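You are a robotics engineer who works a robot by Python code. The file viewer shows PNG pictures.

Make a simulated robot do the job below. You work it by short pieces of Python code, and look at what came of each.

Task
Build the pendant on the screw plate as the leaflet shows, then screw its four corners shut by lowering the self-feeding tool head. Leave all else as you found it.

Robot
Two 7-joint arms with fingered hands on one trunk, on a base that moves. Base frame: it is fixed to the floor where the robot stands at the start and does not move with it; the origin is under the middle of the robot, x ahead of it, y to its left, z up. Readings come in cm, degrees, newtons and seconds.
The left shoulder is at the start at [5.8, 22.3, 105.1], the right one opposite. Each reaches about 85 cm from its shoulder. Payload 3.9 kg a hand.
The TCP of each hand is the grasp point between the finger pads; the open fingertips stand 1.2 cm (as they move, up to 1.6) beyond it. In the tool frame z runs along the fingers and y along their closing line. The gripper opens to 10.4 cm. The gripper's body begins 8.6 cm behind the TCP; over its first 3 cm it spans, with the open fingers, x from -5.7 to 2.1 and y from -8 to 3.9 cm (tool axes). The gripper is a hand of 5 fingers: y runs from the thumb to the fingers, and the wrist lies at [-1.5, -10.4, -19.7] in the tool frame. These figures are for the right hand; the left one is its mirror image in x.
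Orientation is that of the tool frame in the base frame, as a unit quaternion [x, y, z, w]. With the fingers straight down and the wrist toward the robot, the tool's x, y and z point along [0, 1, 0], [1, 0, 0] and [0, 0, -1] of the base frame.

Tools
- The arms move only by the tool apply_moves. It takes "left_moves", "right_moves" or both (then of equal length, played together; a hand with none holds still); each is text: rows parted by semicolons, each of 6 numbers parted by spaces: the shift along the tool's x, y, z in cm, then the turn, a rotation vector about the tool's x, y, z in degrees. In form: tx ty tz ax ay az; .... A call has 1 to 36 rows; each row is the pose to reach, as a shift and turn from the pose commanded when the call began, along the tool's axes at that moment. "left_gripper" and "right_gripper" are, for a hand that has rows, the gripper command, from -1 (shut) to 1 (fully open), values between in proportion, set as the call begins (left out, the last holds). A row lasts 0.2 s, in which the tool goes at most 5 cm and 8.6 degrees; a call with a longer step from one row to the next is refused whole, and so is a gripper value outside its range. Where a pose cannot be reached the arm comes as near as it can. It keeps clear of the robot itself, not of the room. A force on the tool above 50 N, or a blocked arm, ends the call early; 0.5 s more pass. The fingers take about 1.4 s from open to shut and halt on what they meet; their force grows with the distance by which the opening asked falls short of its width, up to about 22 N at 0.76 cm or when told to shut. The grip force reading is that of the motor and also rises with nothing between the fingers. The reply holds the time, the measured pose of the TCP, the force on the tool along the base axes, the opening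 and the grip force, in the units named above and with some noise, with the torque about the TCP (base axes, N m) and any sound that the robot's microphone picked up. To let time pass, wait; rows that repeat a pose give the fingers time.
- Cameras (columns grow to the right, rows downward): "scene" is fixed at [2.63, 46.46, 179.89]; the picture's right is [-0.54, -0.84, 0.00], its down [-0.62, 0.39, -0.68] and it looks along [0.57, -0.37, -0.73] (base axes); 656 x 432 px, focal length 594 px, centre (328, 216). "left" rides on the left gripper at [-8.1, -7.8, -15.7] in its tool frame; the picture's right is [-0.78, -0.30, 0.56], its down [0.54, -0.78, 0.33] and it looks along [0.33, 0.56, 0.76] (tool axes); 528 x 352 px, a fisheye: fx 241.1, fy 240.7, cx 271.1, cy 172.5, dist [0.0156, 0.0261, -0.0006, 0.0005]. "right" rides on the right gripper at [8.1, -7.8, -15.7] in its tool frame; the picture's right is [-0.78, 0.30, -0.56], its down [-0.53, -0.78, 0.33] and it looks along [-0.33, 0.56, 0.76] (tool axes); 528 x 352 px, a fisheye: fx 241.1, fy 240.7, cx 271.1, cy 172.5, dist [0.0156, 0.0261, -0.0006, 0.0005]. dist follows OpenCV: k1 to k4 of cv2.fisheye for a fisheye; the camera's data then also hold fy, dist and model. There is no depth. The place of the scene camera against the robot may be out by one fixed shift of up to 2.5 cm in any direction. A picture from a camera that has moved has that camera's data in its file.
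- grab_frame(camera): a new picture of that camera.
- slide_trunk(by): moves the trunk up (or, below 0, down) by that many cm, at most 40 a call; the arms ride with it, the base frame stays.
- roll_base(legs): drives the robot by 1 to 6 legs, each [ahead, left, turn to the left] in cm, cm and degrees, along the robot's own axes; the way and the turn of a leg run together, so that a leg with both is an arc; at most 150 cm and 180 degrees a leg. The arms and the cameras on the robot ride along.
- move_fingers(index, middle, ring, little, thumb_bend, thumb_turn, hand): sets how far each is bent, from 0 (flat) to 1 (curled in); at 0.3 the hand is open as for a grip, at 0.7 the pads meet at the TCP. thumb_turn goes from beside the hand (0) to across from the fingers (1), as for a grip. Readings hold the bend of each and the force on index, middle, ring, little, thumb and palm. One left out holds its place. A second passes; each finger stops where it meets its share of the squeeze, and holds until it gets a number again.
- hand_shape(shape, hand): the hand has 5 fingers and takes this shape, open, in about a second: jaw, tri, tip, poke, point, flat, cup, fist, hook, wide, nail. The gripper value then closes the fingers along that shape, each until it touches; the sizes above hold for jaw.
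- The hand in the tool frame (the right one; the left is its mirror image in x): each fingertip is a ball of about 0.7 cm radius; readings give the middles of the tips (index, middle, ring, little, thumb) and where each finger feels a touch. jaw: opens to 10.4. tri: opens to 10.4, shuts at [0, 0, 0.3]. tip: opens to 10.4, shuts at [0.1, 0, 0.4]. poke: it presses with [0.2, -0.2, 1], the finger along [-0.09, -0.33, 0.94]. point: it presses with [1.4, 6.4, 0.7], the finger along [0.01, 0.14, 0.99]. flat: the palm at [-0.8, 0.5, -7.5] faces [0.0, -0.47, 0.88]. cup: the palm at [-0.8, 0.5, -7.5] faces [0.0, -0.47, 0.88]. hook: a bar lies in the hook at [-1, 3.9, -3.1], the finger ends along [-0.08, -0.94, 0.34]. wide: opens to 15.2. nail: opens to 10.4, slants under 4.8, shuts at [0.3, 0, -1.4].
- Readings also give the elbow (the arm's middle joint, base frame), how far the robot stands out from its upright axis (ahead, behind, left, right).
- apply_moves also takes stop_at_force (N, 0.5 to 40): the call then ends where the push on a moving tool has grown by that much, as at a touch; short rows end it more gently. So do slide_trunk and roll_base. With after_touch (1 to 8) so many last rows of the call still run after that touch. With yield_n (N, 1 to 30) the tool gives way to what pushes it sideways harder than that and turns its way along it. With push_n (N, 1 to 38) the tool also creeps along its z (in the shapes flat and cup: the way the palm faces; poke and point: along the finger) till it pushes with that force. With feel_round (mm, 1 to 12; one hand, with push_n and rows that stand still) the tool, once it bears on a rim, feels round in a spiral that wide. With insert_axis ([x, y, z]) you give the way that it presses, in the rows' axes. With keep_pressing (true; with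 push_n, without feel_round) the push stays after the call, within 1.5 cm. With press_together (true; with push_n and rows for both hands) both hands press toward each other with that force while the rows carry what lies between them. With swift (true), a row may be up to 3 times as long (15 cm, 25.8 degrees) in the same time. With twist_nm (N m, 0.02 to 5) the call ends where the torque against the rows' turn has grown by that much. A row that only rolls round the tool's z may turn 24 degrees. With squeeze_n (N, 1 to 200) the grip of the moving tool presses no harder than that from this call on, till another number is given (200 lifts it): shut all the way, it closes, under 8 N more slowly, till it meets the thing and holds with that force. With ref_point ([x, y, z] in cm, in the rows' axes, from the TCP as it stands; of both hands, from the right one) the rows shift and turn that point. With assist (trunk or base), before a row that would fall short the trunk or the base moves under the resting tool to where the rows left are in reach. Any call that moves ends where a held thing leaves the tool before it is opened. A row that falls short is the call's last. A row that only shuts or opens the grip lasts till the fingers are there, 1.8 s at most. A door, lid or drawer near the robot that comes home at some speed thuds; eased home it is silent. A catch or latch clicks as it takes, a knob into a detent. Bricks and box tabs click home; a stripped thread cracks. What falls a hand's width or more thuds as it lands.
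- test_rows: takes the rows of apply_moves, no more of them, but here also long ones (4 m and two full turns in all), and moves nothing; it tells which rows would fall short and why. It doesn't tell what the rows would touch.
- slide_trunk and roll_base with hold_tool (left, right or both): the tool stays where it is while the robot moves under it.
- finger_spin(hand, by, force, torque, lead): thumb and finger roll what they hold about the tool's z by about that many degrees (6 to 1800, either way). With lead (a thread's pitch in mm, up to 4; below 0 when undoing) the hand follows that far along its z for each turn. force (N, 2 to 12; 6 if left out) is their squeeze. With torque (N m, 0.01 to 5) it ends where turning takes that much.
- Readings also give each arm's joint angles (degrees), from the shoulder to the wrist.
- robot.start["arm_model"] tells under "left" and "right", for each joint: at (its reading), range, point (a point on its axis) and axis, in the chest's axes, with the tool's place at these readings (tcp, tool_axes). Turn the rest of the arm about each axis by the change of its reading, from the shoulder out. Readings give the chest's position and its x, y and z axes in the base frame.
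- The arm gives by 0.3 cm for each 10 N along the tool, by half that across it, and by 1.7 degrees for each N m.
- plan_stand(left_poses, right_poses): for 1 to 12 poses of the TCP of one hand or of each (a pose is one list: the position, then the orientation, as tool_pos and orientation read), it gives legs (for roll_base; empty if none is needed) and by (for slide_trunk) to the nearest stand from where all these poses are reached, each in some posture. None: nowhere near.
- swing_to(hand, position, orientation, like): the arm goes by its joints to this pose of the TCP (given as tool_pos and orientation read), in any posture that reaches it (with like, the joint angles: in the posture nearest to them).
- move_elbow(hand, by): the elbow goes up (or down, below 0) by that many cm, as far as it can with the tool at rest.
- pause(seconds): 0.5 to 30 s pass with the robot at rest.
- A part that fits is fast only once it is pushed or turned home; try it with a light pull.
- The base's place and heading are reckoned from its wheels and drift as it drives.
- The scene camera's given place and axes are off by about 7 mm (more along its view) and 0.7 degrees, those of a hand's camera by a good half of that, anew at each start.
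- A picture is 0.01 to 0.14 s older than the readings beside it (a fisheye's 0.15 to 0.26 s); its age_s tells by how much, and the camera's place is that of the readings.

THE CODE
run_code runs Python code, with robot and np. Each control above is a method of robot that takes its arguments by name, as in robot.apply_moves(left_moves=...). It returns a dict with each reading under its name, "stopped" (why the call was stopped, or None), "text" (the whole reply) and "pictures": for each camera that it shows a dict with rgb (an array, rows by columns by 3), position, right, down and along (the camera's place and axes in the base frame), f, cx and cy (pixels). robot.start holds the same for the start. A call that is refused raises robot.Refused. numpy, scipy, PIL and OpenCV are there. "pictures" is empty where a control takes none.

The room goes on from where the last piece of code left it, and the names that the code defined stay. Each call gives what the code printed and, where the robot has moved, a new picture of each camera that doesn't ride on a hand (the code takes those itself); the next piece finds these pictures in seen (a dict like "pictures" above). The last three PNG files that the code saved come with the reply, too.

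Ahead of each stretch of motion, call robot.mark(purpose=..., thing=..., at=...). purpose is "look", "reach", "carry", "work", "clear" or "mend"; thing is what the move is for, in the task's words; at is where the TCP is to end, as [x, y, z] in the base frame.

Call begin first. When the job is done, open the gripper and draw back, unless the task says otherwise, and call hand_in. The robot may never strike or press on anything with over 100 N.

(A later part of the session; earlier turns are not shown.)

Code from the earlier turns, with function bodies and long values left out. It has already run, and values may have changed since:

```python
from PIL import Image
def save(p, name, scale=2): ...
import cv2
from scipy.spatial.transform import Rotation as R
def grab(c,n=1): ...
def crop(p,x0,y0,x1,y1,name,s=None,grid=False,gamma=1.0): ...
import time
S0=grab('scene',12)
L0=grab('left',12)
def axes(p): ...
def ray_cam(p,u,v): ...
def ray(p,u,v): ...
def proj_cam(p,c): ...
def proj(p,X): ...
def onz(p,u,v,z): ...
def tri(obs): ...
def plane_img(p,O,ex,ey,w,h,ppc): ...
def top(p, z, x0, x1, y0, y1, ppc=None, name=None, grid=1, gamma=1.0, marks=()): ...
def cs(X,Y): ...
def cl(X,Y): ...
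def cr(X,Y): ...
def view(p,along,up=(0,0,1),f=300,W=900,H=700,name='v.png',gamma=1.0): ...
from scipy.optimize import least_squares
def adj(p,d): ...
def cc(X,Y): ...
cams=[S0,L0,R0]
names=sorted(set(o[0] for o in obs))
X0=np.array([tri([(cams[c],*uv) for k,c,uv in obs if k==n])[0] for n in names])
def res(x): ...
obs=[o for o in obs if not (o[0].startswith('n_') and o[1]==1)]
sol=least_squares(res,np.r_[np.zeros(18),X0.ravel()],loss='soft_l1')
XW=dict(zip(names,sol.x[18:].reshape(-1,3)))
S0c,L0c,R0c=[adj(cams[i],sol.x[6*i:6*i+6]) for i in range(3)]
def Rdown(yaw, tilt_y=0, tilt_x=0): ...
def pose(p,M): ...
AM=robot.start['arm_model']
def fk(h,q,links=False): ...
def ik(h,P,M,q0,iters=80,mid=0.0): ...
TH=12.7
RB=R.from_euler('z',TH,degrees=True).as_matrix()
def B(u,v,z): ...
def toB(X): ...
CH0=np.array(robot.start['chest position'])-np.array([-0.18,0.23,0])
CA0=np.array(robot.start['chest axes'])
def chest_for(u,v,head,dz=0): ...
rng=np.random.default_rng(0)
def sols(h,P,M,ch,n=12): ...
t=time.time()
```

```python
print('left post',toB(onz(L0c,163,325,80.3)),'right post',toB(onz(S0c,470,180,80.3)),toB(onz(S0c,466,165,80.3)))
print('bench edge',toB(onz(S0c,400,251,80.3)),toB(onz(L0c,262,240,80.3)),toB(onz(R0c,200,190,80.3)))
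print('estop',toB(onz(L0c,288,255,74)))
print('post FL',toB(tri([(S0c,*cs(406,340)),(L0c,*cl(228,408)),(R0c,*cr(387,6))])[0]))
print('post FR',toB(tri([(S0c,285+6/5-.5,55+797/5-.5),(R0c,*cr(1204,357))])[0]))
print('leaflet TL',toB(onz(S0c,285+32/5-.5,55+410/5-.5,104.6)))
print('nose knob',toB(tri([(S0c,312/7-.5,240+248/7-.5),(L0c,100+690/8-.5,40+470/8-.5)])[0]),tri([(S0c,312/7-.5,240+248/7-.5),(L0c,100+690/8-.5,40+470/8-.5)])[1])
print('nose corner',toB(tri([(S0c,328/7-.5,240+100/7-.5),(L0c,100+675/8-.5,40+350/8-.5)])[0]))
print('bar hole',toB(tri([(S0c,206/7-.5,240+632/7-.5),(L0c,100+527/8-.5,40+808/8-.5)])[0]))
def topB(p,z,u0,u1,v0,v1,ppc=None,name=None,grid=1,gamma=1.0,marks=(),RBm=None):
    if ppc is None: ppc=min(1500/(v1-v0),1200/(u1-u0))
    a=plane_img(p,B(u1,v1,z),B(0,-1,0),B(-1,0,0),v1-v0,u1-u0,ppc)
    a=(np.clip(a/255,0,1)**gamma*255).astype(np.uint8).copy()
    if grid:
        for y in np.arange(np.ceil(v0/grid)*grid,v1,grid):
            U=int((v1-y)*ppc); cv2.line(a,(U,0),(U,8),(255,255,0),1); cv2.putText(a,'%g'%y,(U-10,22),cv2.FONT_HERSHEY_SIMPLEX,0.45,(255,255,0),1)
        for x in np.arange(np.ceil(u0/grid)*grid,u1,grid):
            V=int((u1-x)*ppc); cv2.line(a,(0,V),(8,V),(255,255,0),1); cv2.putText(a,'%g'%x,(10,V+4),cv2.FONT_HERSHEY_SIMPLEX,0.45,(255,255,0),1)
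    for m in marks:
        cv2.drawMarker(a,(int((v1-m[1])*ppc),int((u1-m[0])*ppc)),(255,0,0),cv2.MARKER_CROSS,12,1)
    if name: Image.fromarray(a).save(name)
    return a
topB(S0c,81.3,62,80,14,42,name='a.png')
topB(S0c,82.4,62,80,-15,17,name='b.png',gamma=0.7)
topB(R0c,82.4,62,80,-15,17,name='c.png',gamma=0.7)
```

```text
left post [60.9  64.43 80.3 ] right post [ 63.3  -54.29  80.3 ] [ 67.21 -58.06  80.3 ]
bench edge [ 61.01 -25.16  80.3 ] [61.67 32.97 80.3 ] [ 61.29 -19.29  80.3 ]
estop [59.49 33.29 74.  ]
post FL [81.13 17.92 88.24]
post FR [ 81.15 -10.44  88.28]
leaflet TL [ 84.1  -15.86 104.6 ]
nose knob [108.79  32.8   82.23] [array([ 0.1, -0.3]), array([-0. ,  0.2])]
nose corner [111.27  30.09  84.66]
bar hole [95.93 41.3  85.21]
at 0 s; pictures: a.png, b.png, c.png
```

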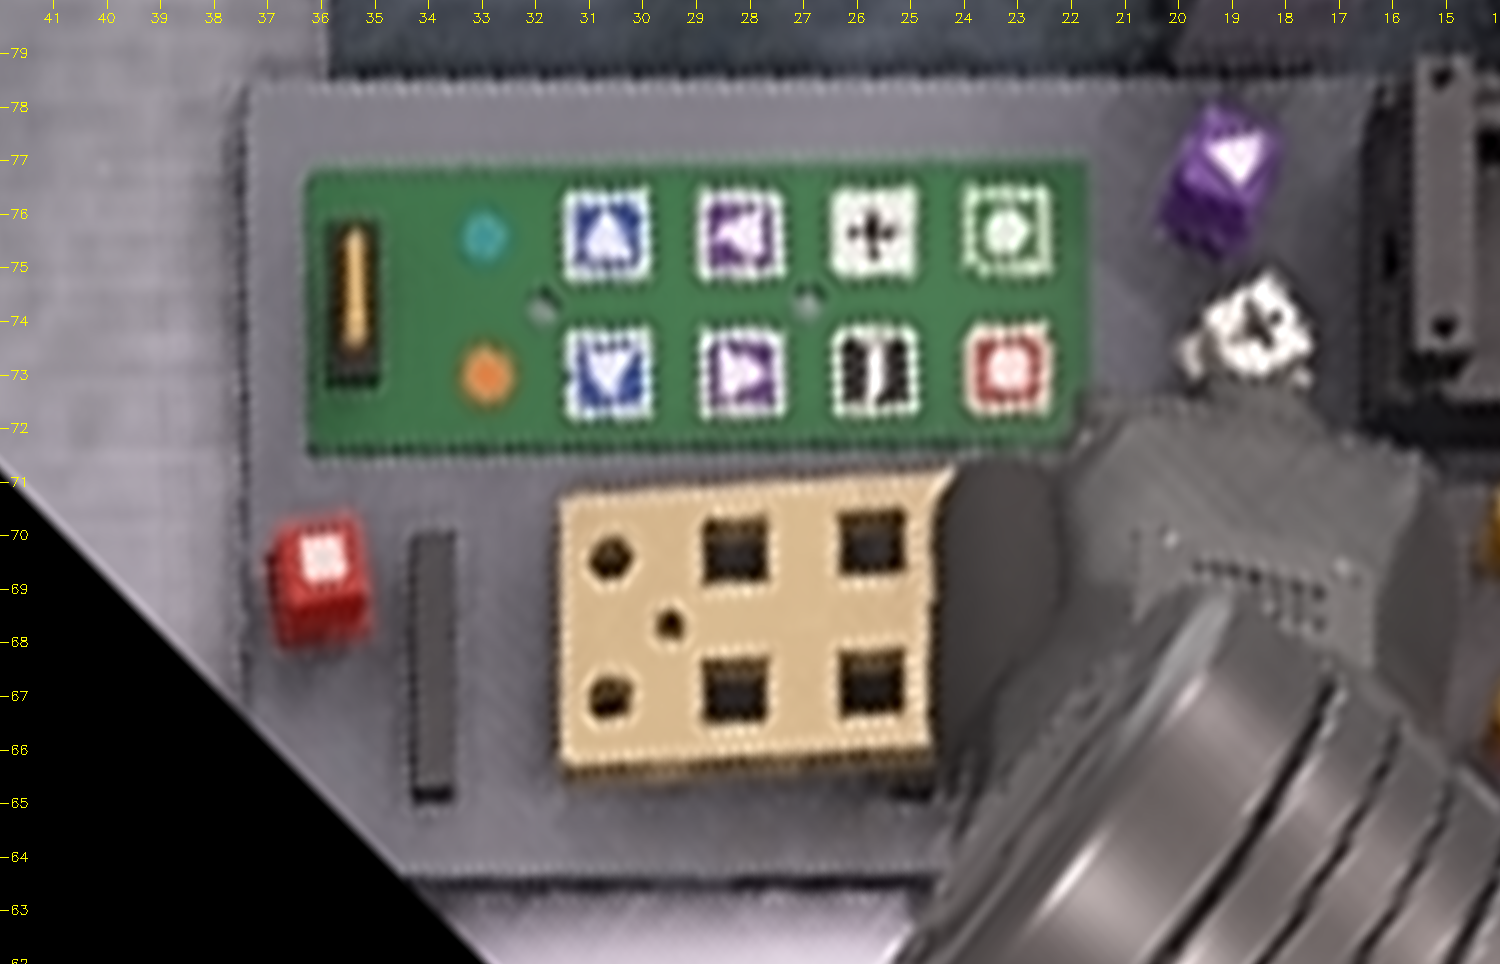

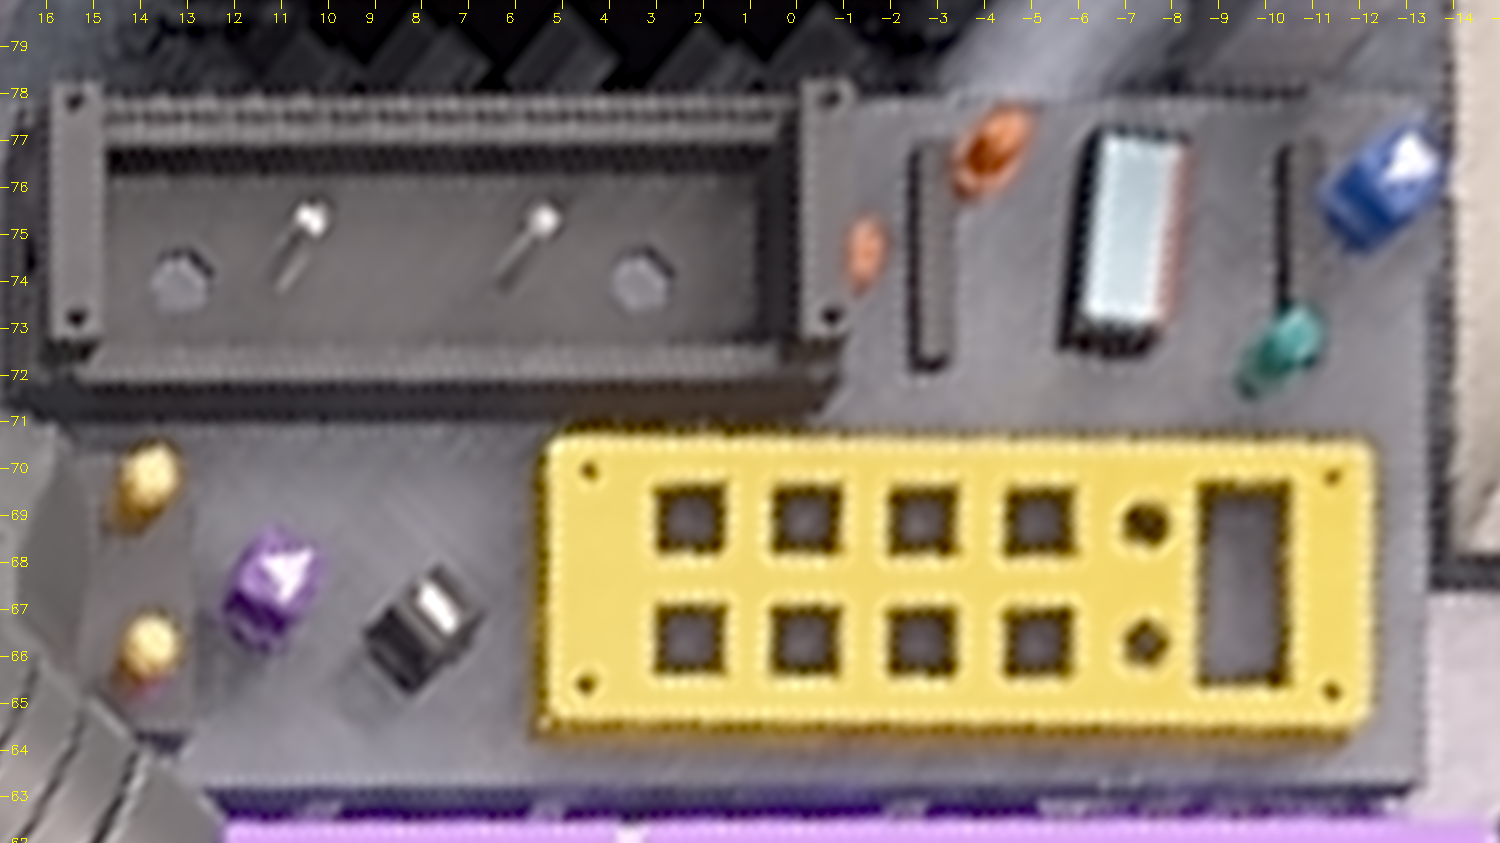

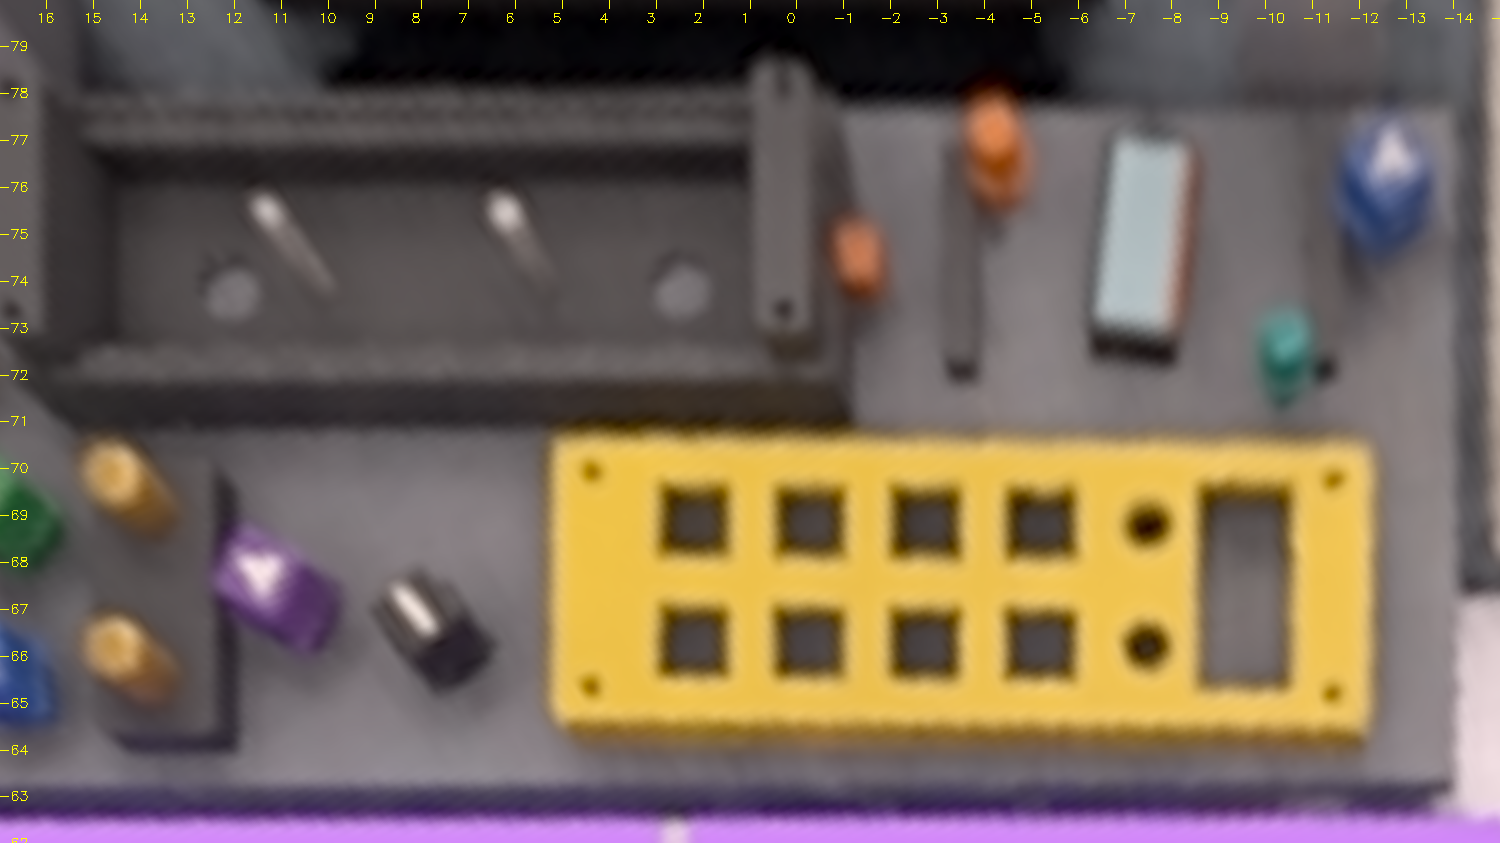

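```python
x0,y0,h0=robot.start['robot x, y, heading']
tgt=B(27,8,0)[:2]; dh=TH-h0
d=R.from_euler('z',-(h0+dh/2),degrees=True).as_matrix()[:2,:2]@(tgt-[x0,y0])/np.sinc(dh/360)
print(d,dh)
robot.mark(purpose='reach',thing='pendant parts on the bench',at=[float(a) for a in B(75.5,43.3,94.5)])
r=robot.roll_base(legs=[[float(d[0]),float(d[1]),float(dh)]])
print(r['text'])
ST=r
L1=grab('left',6); R1=grab('right',6); S1=grab('scene',10)
crop(L1,0,0,528,352,'a.png',grid=20); crop(R1,0,0,528,352,'b.png',grid=20)
```

```text
[26.18 10.64] 12.399999999999999
time: 2.7
left_tool_pos: [64.12, 58.1, 94.57]
left_orientation: [0.627, 0.779, -0.001, 0.0]
left_contact_force: [-0.1, -0.1, 0.2]
left_ft_torque: [0.01, -0.03, 0.01]
left_grip_width: 10.36
left_grasp_force: 0.0
left_shape: jaw
left_bend: [0.3, 0.3, 0.3, 0.3, 0.3, 0.97]
left_finger forces: [0.1, 0.0, 0.0, 0.0, 0.0, 0.0]
left_fingertips: [[-0.56, 5.83, 0.27], [1.02, 5.87, 0.4], [2.75, 6.01, 0.0], [4.28, 5.65, -1.91], [0.04, -5.92, 0.22]]
left_joint angles: [52.7, 48.5, -3.2, 116.8, 53.4, -110.7, 23.3]
left_elbow: [35.8, 63.44, 90.54]
right_tool_pos: [80.22, 17.1, 102.26]
right_orientation: [0.626, 0.779, -0.002, 0.0]
right_contact_force: [-0.2, -0.3, -0.9]
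right_ft_torque: [-0.03, 0.04, 0.0]
right_grip_width: 10.36
right_grasp_force: 0.0
right_shape: jaw
right_bend: [0.3, 0.3, 0.3, 0.3, 0.3, 0.97]
right_finger forces: [0.0, 0.1, 0.0, 0.1, 0.0, 0.0]
right_fingertips: [[0.48, 5.82, 0.34], [-1.17, 5.89, 0.42], [-2.78, 5.98, -0.01], [-4.23, 5.64, -1.85], [0.01, -5.92, 0.22]]
right_joint angles: [104.3, 26.1, -64.9, 98.0, -117.7, 102.2, -117.7]
right_elbow: [66.73, -13.55, 108.6]
trunk travel left (down, up): [-17.5, 21.6]
robot x, y, heading: [23.97, 12.88, 12.1]
stands out: [63.0, 42.4, 54.7, 42.4]
chest position: [26.26, 13.48, 105.57]
chest axes: [[0.9629, 0.211, -0.1683], [-0.2142, 0.9768, -0.001], [0.1642, 0.037, 0.9857]]
at 3 s; pictures: scene, a.png, b.png
```

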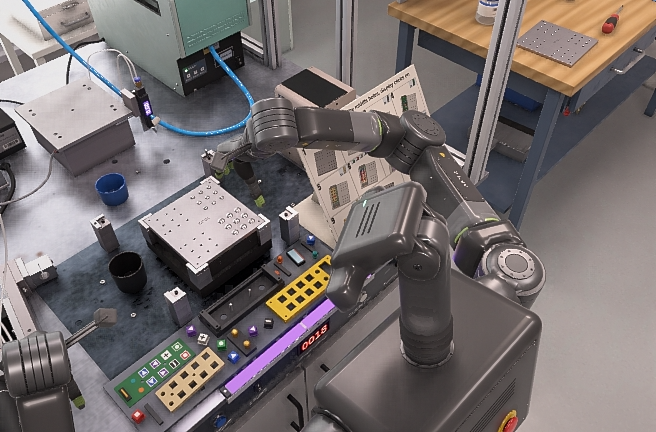

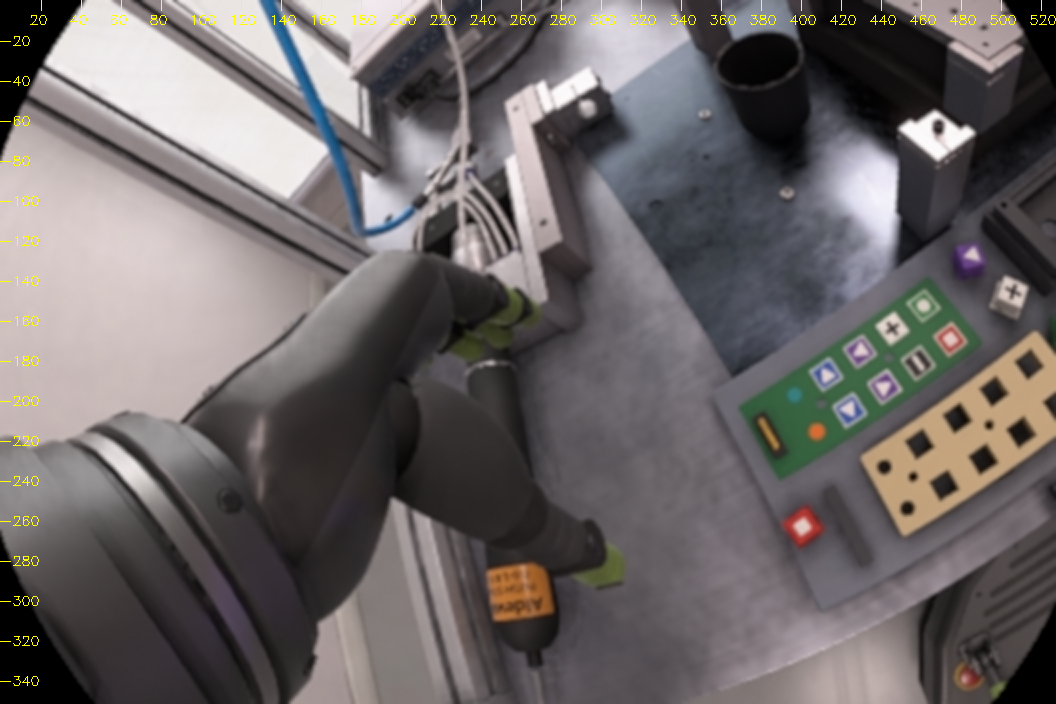

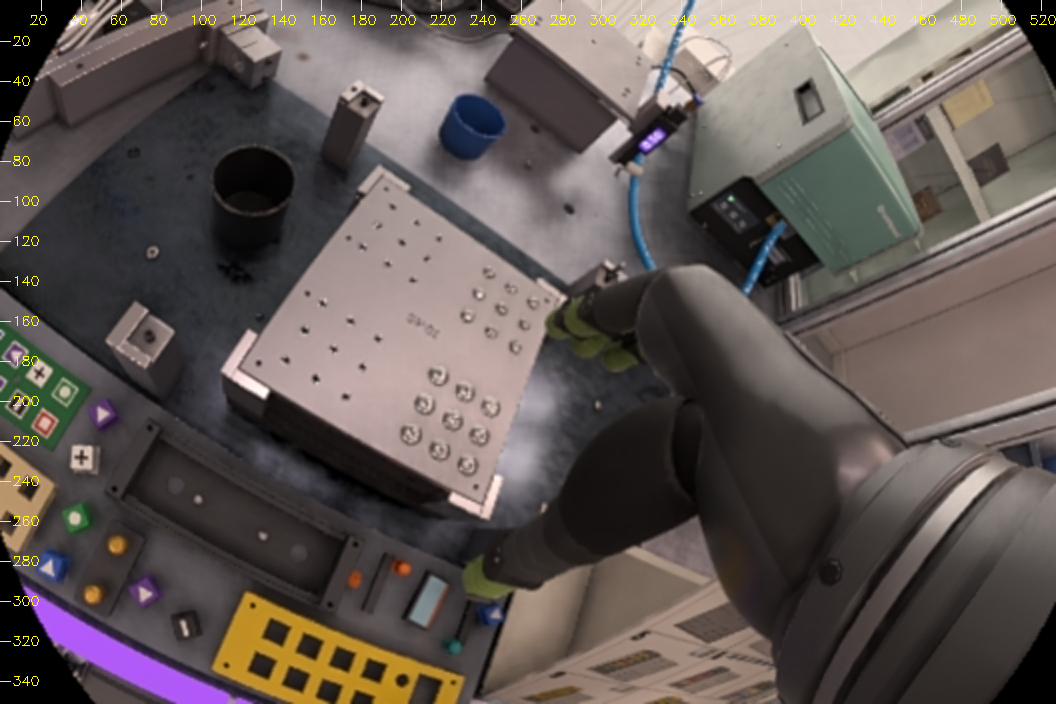

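```python
crop(L1,160,0,320,190,'a.png',grid=20)
crop(R1,0,140,260,352,'b.png',grid=20,gamma=0.8)
crop(S1,100,290,290,432,'c.png',grid=20)
```

```text
at 3 s; pictures: a.png, b.png, c.png
```

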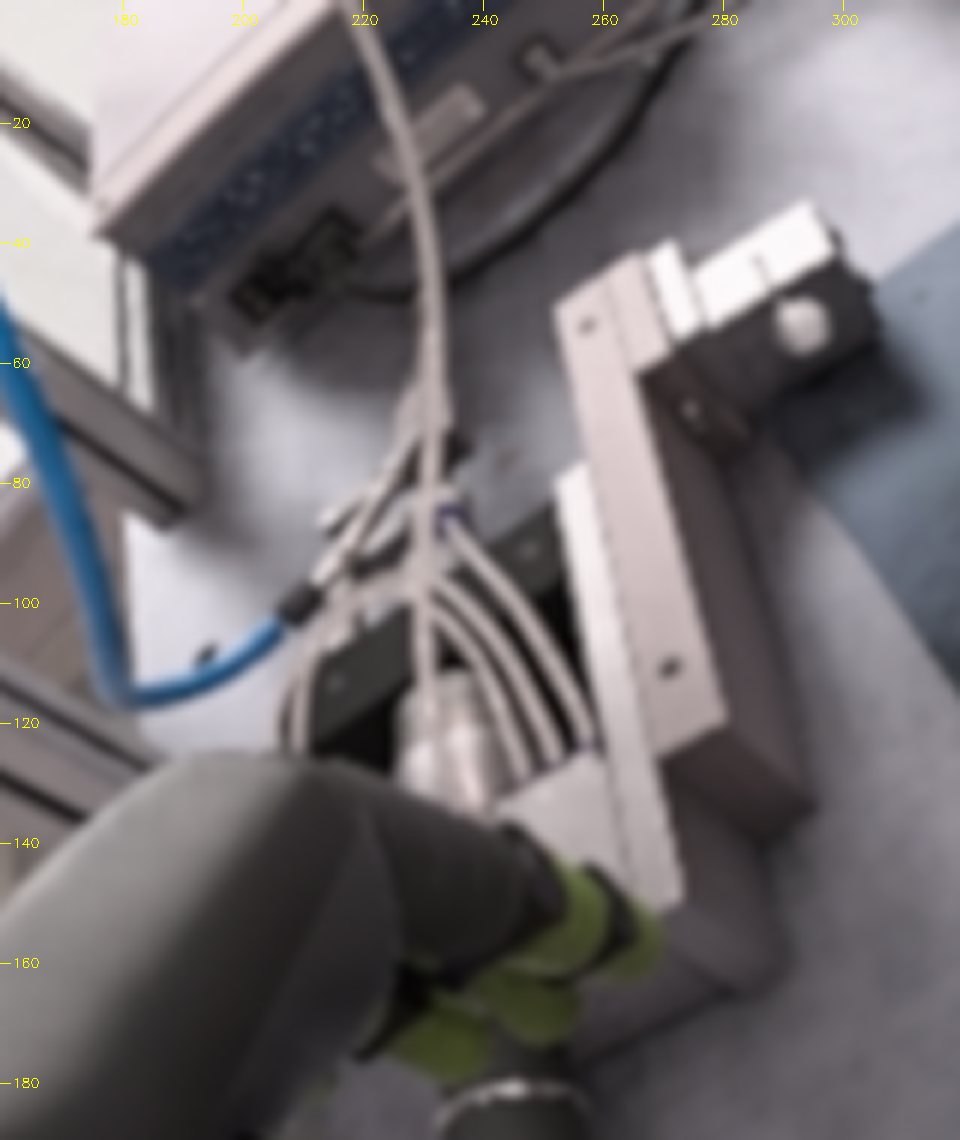

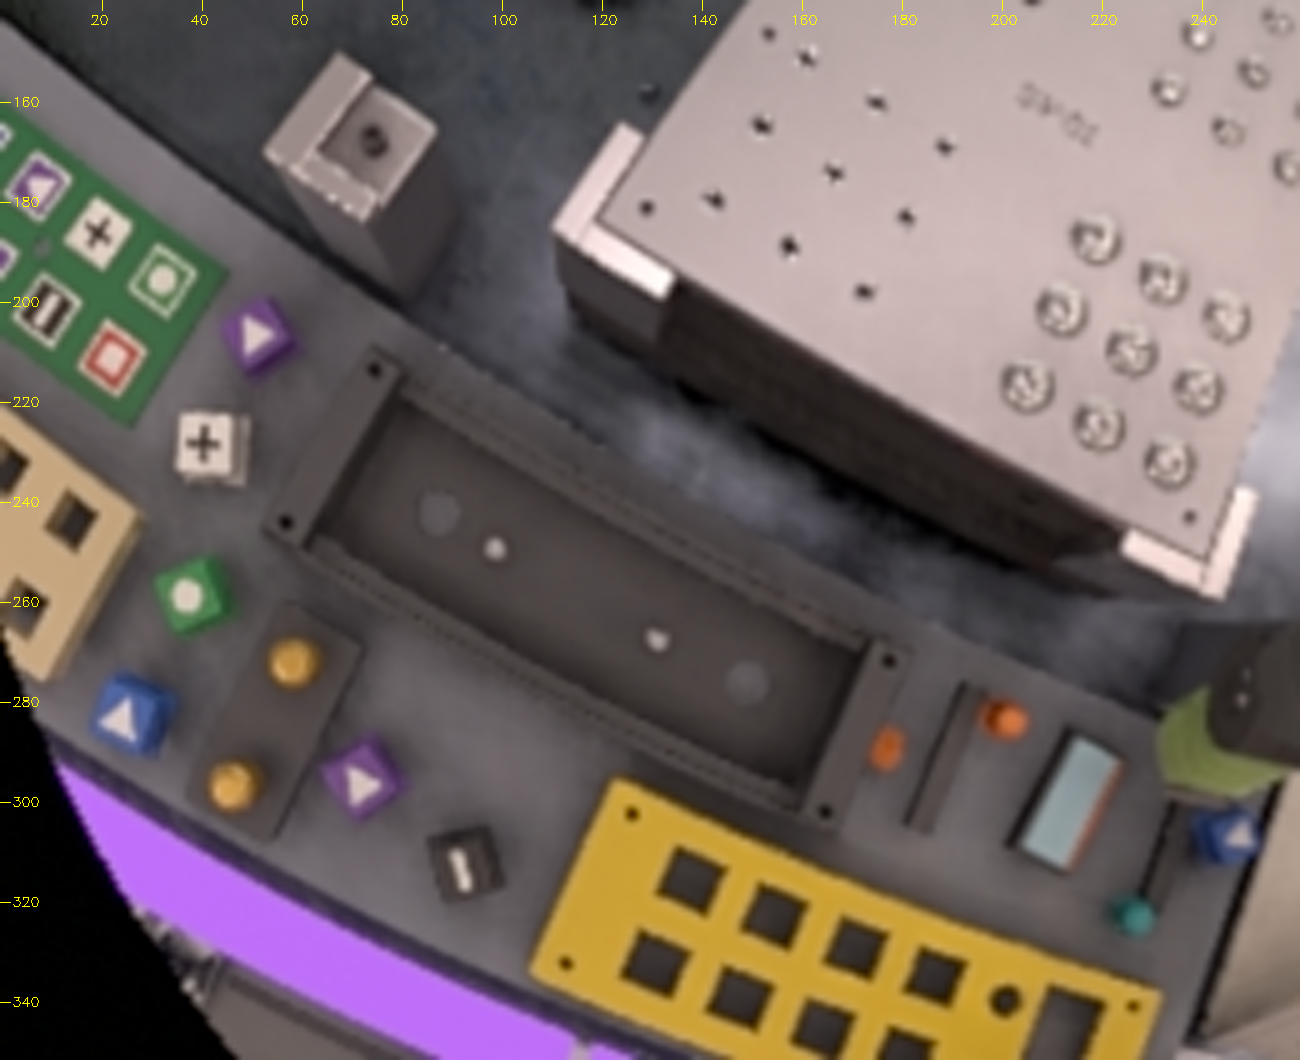

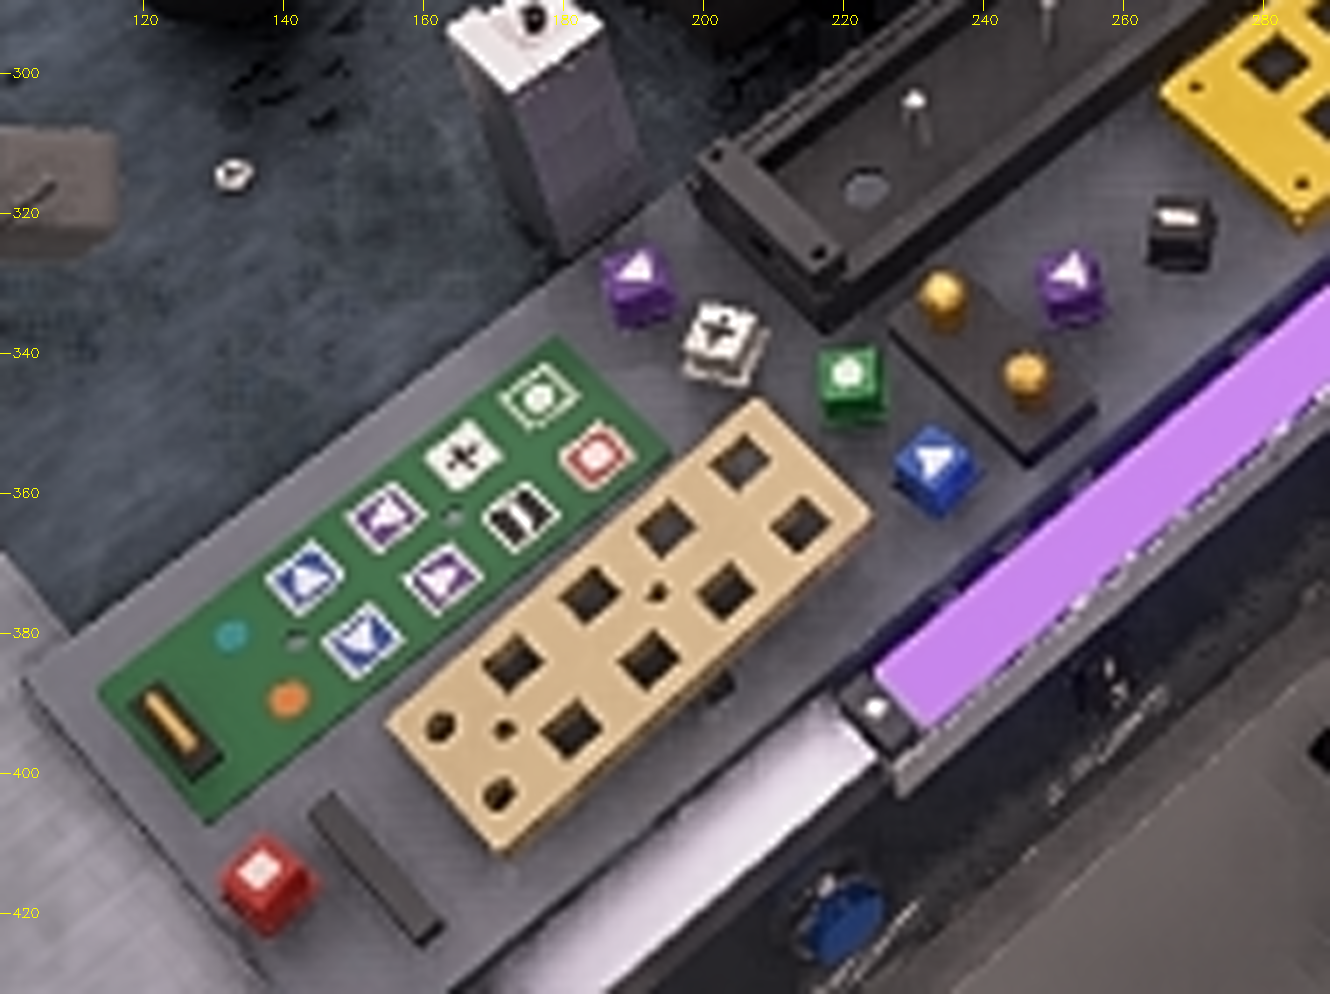

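```python
LBL=XW['lfBL']; LTR=XW['lfTR']
LTL=tri([(S0c,285+32/5-.5,55+410/5-.5),(R0c,185+452/5-.5,-8/5-.5)])[0]; print(toB(LTL))
n1=tri([(S0c,285+96/5-.5,55+484/5-.5),(R0c,185+434/5-.5,98/5-.5)])[0]
n9=tri([(S0c,285+240/5-.5,55+828/5-.5),(R0c,185+165/5-.5,535/5-.5)])[0]
n4=tri([(S0c,285+538/5-.5,55+204/5-.5),(R0c,185+993/5-.5,535/5-.5)])[0]
n2=tri([(S0c,285+255/5-.5,55+385/5-.5),(R0c,185+666/5-.5,262/5-.5)])[0]
print(toB(n1),toB(n9),toB(n4),toB(n2))
ex=n4-n1; ex[2]=0; ex/=np.linalg.norm(ex); ey=n9-n1; ey-=ex*(ey@ex); ey/=np.linalg.norm(ey); LO=n1-1.5*ex-4*ey; LEX,LEY=ex,ey
print(toB(ex),toB(ey),toB(LO))
a=plane_img(S0c,LO,LEX,LEY,40,29,36); Image.fromarray(np.clip(a,0,255).astype(np.uint8)).save('a.png')
a=plane_img(R0c,LO,LEX,LEY,40,29,36); Image.fromarray(np.clip(a,0,255).astype(np.uint8)).save('b.png')
crop(S1,420,0,560,260,'c.png',grid=20)
```

```text
[ 84.12 -15.67 104.24]
[ 81.37 -16.62 101.83] [ 73.15 -16.52  87.69] [ 81.37 -43.95 101.46] [ 81.37 -25.82 101.64]
[ 0. -1.  0.] [-0.5  -0.   -0.86] [ 83.38 -15.12 105.29]
at 3 s; pictures: a.png, b.png, c.png
```

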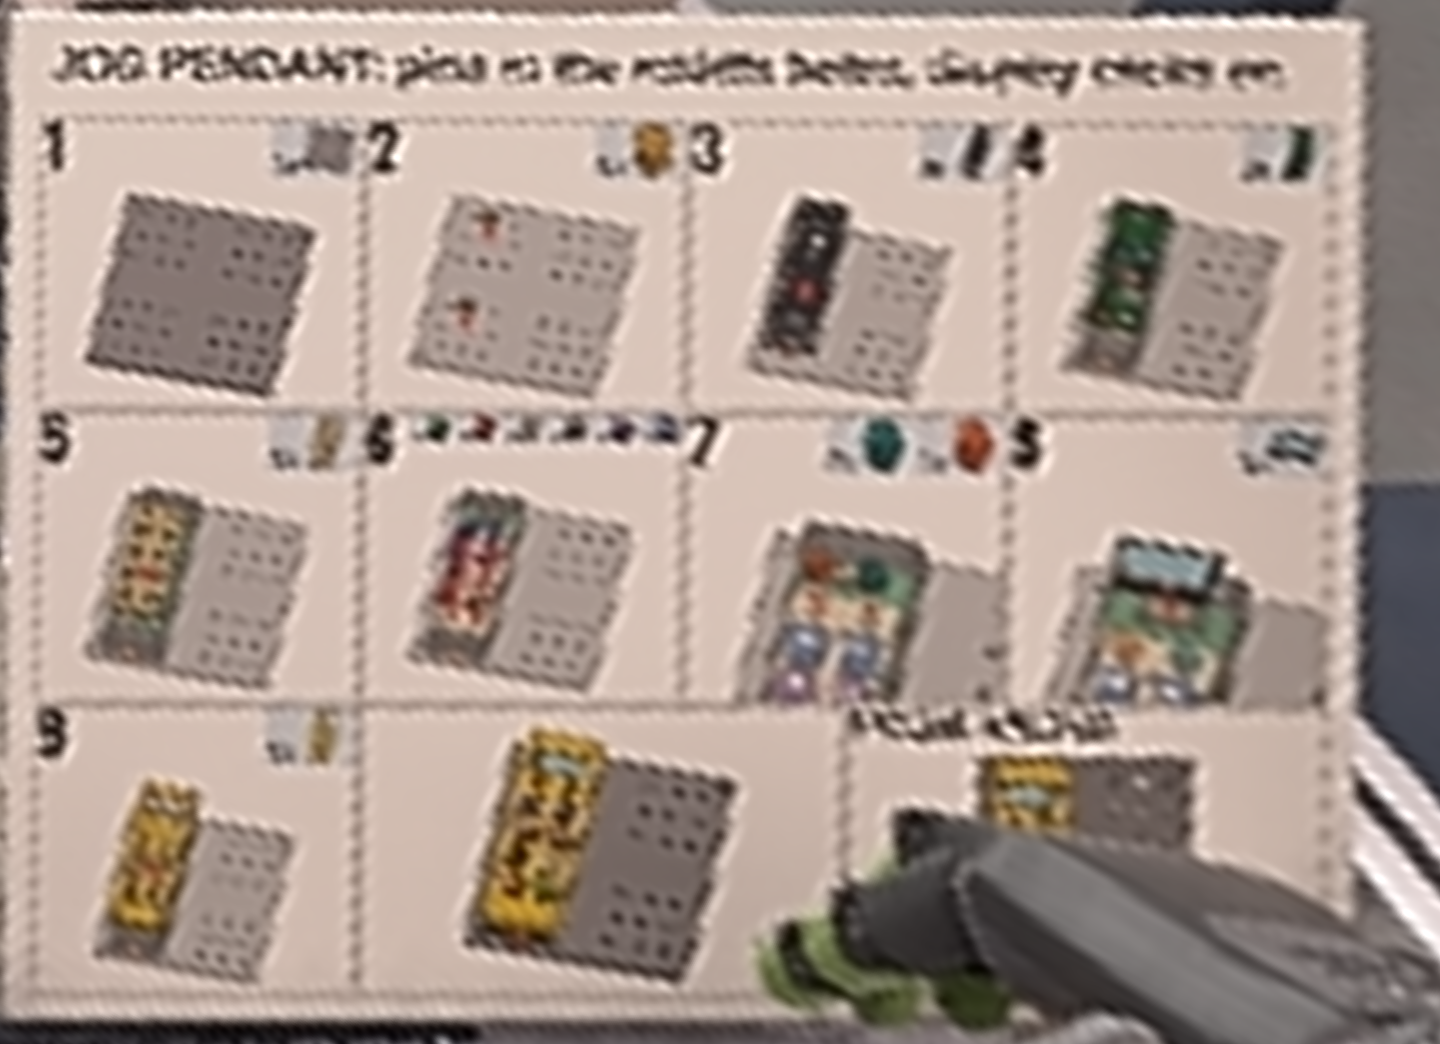

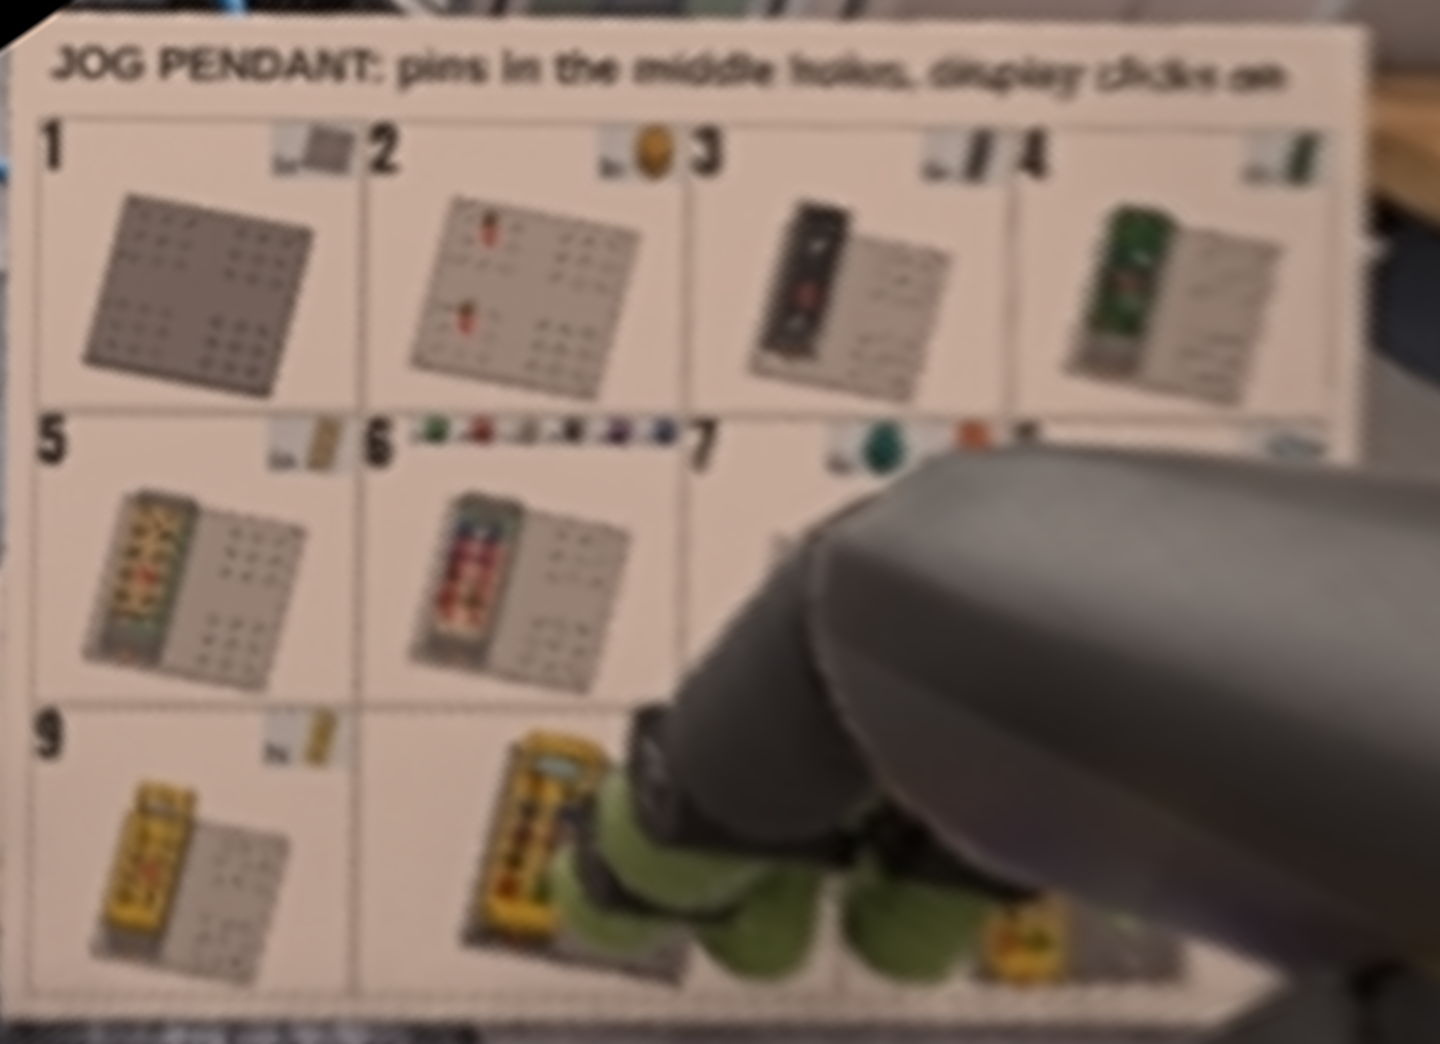

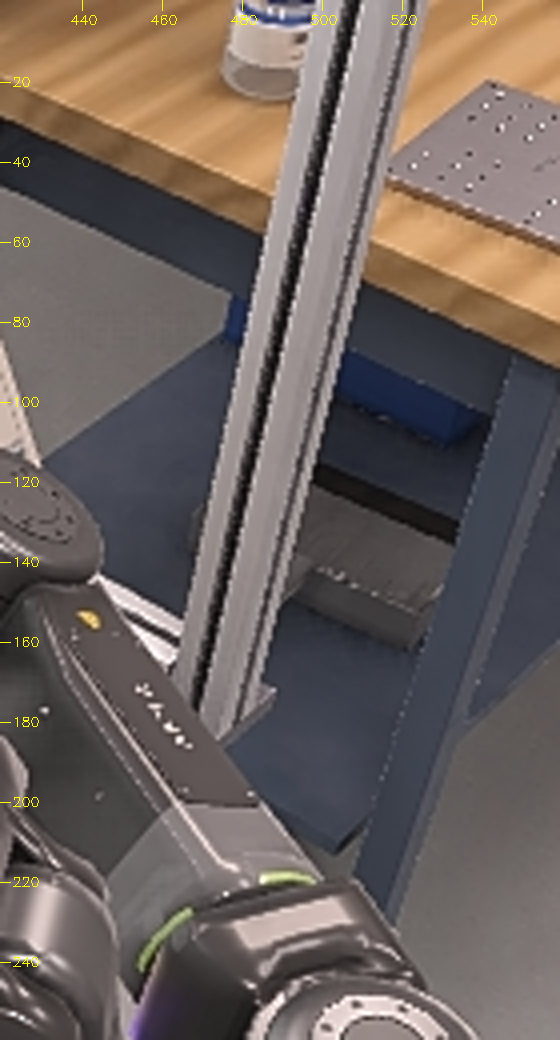

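```python
from scipy.optimize import minimize
from scipy.spatial.transform import Slerp
from matplotlib.path import Path as MPath
```

```text
Traceback (most recent call last):
  File "code13", line 4, in <module>
    from matplotlib.path import Path as MPath
ModuleNotFoundError: No module named 'matplotlib'
at 3 s; pictures: none, as the robot has not moved
```

```python
from scipy.optimize import minimize
from scipy.interpolate import CubicSpline
CAMT={'left':(np.array([-8.1,-7.8,-15.7]),np.array([[-0.78,-0.30,0.56],[0.54,-0.78,0.33],[0.33,0.56,0.76]])),
      'right':(np.array([8.1,-7.8,-15.7]),np.array([[-0.78,0.30,-0.56],[-0.53,-0.78,0.33],[-0.33,0.56,0.76]]))}
def cur(h,st=None):
    st=st or ST
    return np.array(st[h+'_tool_pos'],float),R.from_quat(st[h+'_orientation']).as_matrix()
for h,p in (('left',L1),('right',R1)):
    P_,M_=cur(h); A=axes(p)@M_; U,_,Vt=np.linalg.svd(A); CAMT[h]=(M_.T@(p['position']-P_),U@Vt); print(CAMT[h])
def camat(h,P,M):
    q={k:L1[k] for k in ('f','fy','cx','cy','dist')}; q['position']=P+M@CAMT[h][0]; q['right'],q['down'],q['along']=CAMT[h][1]@M.T; return q
def chest(st=None):
    st=st or ST
    return np.array(st['chest position']),np.array(st['chest axes']).T
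def ikw(h,P,M,q0=None,ch=None):
    cp,cR=ch or chest()
    return ik(h,cR.T@(P-cp),cR.T@M,ST[h+'_joint angles'] if q0 is None else q0)
def fkw(h,q,ch=None):
    cp,cR=ch or chest(); p,m,pts,axs=fk(h,q,True); return cp+cR@p,cR@m,cp+pts@cR.T
print(fkw('left',ST['left_joint angles'])[0],fkw('right',ST['right_joint angles'])[0])
def path(start,wps,step=3.5,ang=7.0,rnd=3.0,ease=True,n=None):
    # start,wps: (P,M); rounded corners, eased ends
    pts=[start]+list(wps); Ps=[];Qs=[]
    for (a,A),(b,Bm) in zip(pts[:-1],pts[1:]):
        rv=R.from_matrix(A.T@Bm).as_rotvec()
        L=max(np.linalg.norm(b-a)/step,np.degrees(np.linalg.norm(rv))/ang,1e-3); k=max(1,int(np.ceil(L*20)))
        for i in range(k):
            Ps.append(a+(b-a)*i/k); Qs.append(R.from_matrix(A@R.from_rotvec(rv*i/k).as_matrix()).as_quat())
    Ps.append(pts[-1][0]); Qs.append(R.from_matrix(pts[-1][1]).as_quat())
    Ps=np.array(Ps); Qs=np.array(Qs)
    for i in range(1,len(Qs)):
        if Qs[i]@Qs[i-1]<0: Qs[i]*=-1
    N=len(Ps); w0=int(rnd/step*20); P2=Ps.copy(); Q2=Qs.copy()
    for i in range(N):
        w=min(w0,i,N-1-i); P2[i]=Ps[i-w:i+w+1].mean(0); Q2[i]=Qs[i-w:i+w+1].mean(0)
    L=(N-1)/20
    if n is None: n=max(1,int(np.ceil(L+(1.5 if ease and L>1 else 0))))
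    v=np.ones(n)
    if ease and n>=4: v[0]=0.45; v[-1]=0.3; v[-2]=0.75
    s=np.cumsum(v)/v.sum()*(N-1); out=[]
    for x in s:
        i=min(int(x),N-2); f=x-i
        out.append((P2[i]*(1-f)+P2[i+1]*f,R.from_quat(Q2[i]*(1-f)+Q2[i+1]*f).as_matrix()))
    return out
def rows(start,poses):
    P0,M0=start; out=[]
    for P,M in poses:
        out.append(' '.join('%.3f'%a for a in np.r_[M0.T@(P-P0),np.degrees(R.from_matrix(M0.T@M).as_rotvec())]))
    return '; '.join(out)
handpoly=np.array([(272,150),(290,140),(335,132),(360,135),(450,220),(528,235),(528,352),(385,352),(385,300),(350,260),(300,280),(265,296),(232,298),(232,280),(245,265),(280,250),(290,215),(330,200),(300,185),(272,168)],np.float32)
HP=np.array([[0.6,7,1],[-3,7,1],[-5,6.5,-1],[0,-6.8,1],[2.4,4,-6],[-5.8,4,-6],[-5.8,-6,-12],[2.4,-8,-11],[8.1,-7.8,-15.7],[10,-7,-14],[-1.5,-10.4,-19.7]])
LN=np.cross(LEY,LEX); LN*=-np.sign(LN[0])
tg=[LO+a*LEX+b*LEY for a,b in ((32.4,15.3),(34,15),(28.5,21.5),(28.5,27),(15.5,21),(14,25.5))]
def lookcost(x,verbose=False):
    P=B(*x[:3]); M=Rdown(TH+x[3],x[4],x[5]); c=camat('right',P,M); cost=0
    for w,t in zip((2,1,1.5,1,0.3,0.3),tg):
        uv=proj(c,t); d=np.linalg.norm(t-c['position']); cosv=(c['position']-t)@LN/d
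        cost+=w*d/max(cosv,0.1)**0.7
        m=-cv2.pointPolygonTest(handpoly,(float(uv[0]),float(uv[1])),True)
        e=min(uv[0]-30,500-uv[0],uv[1]-15,340-uv[1],285-np.hypot(uv[0]-271,uv[1]-172))
        cost+=5*max(0,12-m)+5*max(0,-e)
        if verbose: print(uv,d,cosv,m)
    H=P+HP@M.T; Hb=toB(H)
    cl_=np.r_[(H-LO)@LN-6,Hb[:,2]-87,np.hypot(Hb[:,0]-63,Hb[:,1]+55)-11]
    cost+=30*np.maximum(0,-cl_).sum()+0.15*(abs(x[4])+abs(x[5]))+0.05*abs(x[3])
    q,e=ikw('right',P,M); cost+=30*max(0,e-0.05)
    if verbose: print(q,e,cl_.min(),toB(c['position']))
    return cost
best=None
for x0 in ([58,-40,92,-15,0,0],[62,-36,92,-35,0,0],[62,-42,95,-15,0,-20]):
    s=minimize(lookcost,x0,method='Nelder-Mead',options=dict(maxfev=350,initial_simplex=np.array(x0)+np.vstack([np.zeros(6),np.diag([4,4,4,12,12,12])])))
    print(s.x,s.fun); lookcost(s.x,True)
```

```text
(array([ -8.21,  -7.82, -15.66]), array([[-0.78, -0.3 ,  0.56],
       [ 0.53, -0.78,  0.33],
       [ 0.33,  0.56,  0.76]]))
(array([  7.92,  -7.65, -15.53]), array([[-0.78,  0.29, -0.56],
       [-0.53, -0.78,  0.33],
       [-0.33,  0.56,  0.76]]))
[63.94 57.78 94.65] [ 79.93  16.9  102.19]
[ 57.34 -36.36  90.84 -51.    19.13  17.18] 216.06932768631864
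[294.44  18.84] 29.363764357860006 0.847501518753099 118.51347920913238
[306.4   15.07] 30.127891785996702 0.8260065147061265 120.1303970786122
[266.76  73.91] 29.580324682072263 0.8412968808512442 70.0532589994192
[269.67 111.79] 32.20668628855002 0.772691566795612 34.53543263196602
[157.45 103.32] 27.523307173659216 0.9041731334311123 123.69495923544602
[158.53 139.64] 29.847202694864894 0.8337744459341244 113.93900168296248
[  78.55  120.47  -63.42  132.79  -88.26   63.93 -108.54] 0.0008367584770907254 -0.00029029105773759056 [ 57.09 -33.05 109.59]
[ 56.77 -38.3   90.86 -58.58  20.99  14.03] 211.74150482346766
[247.18  23.73] 29.35270525618143 0.8782341185443853 123.89940920353347
[258.74  18.12] 30.04779138494087 0.8579182042802371 125.82079359790205
[228.42  82.58] 29.62639068631658 0.8701210856394287 80.27975735735674
[238.17 119.81] 32.142959403079146 0.80199669558386 45.33834328292207
[124.86 127.89] 28.245248222230043 0.912668461071161 148.79456021531013
[132.16 163.7 ] 30.49245212963963 0.8454074837260492 139.8392333984375
[  80.15  124.48  -66.27  135.09  -94.28   61.6  -100.11] 0.001650732108345513 0.0025488123175598787 [ 56.01 -34.47 109.5 ]
[ 67.48 -41.76  97.14   6.23 -19.   -36.92] 201.91166897266325
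[257.09 236.  ] 30.055534031778347 0.8744706335905674 21.889471187543894
[265.96 242.94] 30.875447251833368 0.851248620734115 12.020879928380937
[198.59 248.38] 28.276858055000968 0.9294767416008508 45.96138915127894
[163.62 279.04] 29.25233824791338 0.8984814022361737 68.38418963244003
[126.01 153.94] 26.50020888127887 0.9917914989054869 145.98541259765625
[ 84.72 169.59] 27.38502504169177 0.959746498228815 184.07021879403695
[  79.08  122.41  -75.3   128.37 -124.18    8.39 -157.56] 0.019925072427863802 0.0003300812736934944 [ 51.03 -33.46 101.94]
at 3 s; pictures: none, as the robot has not moved
```

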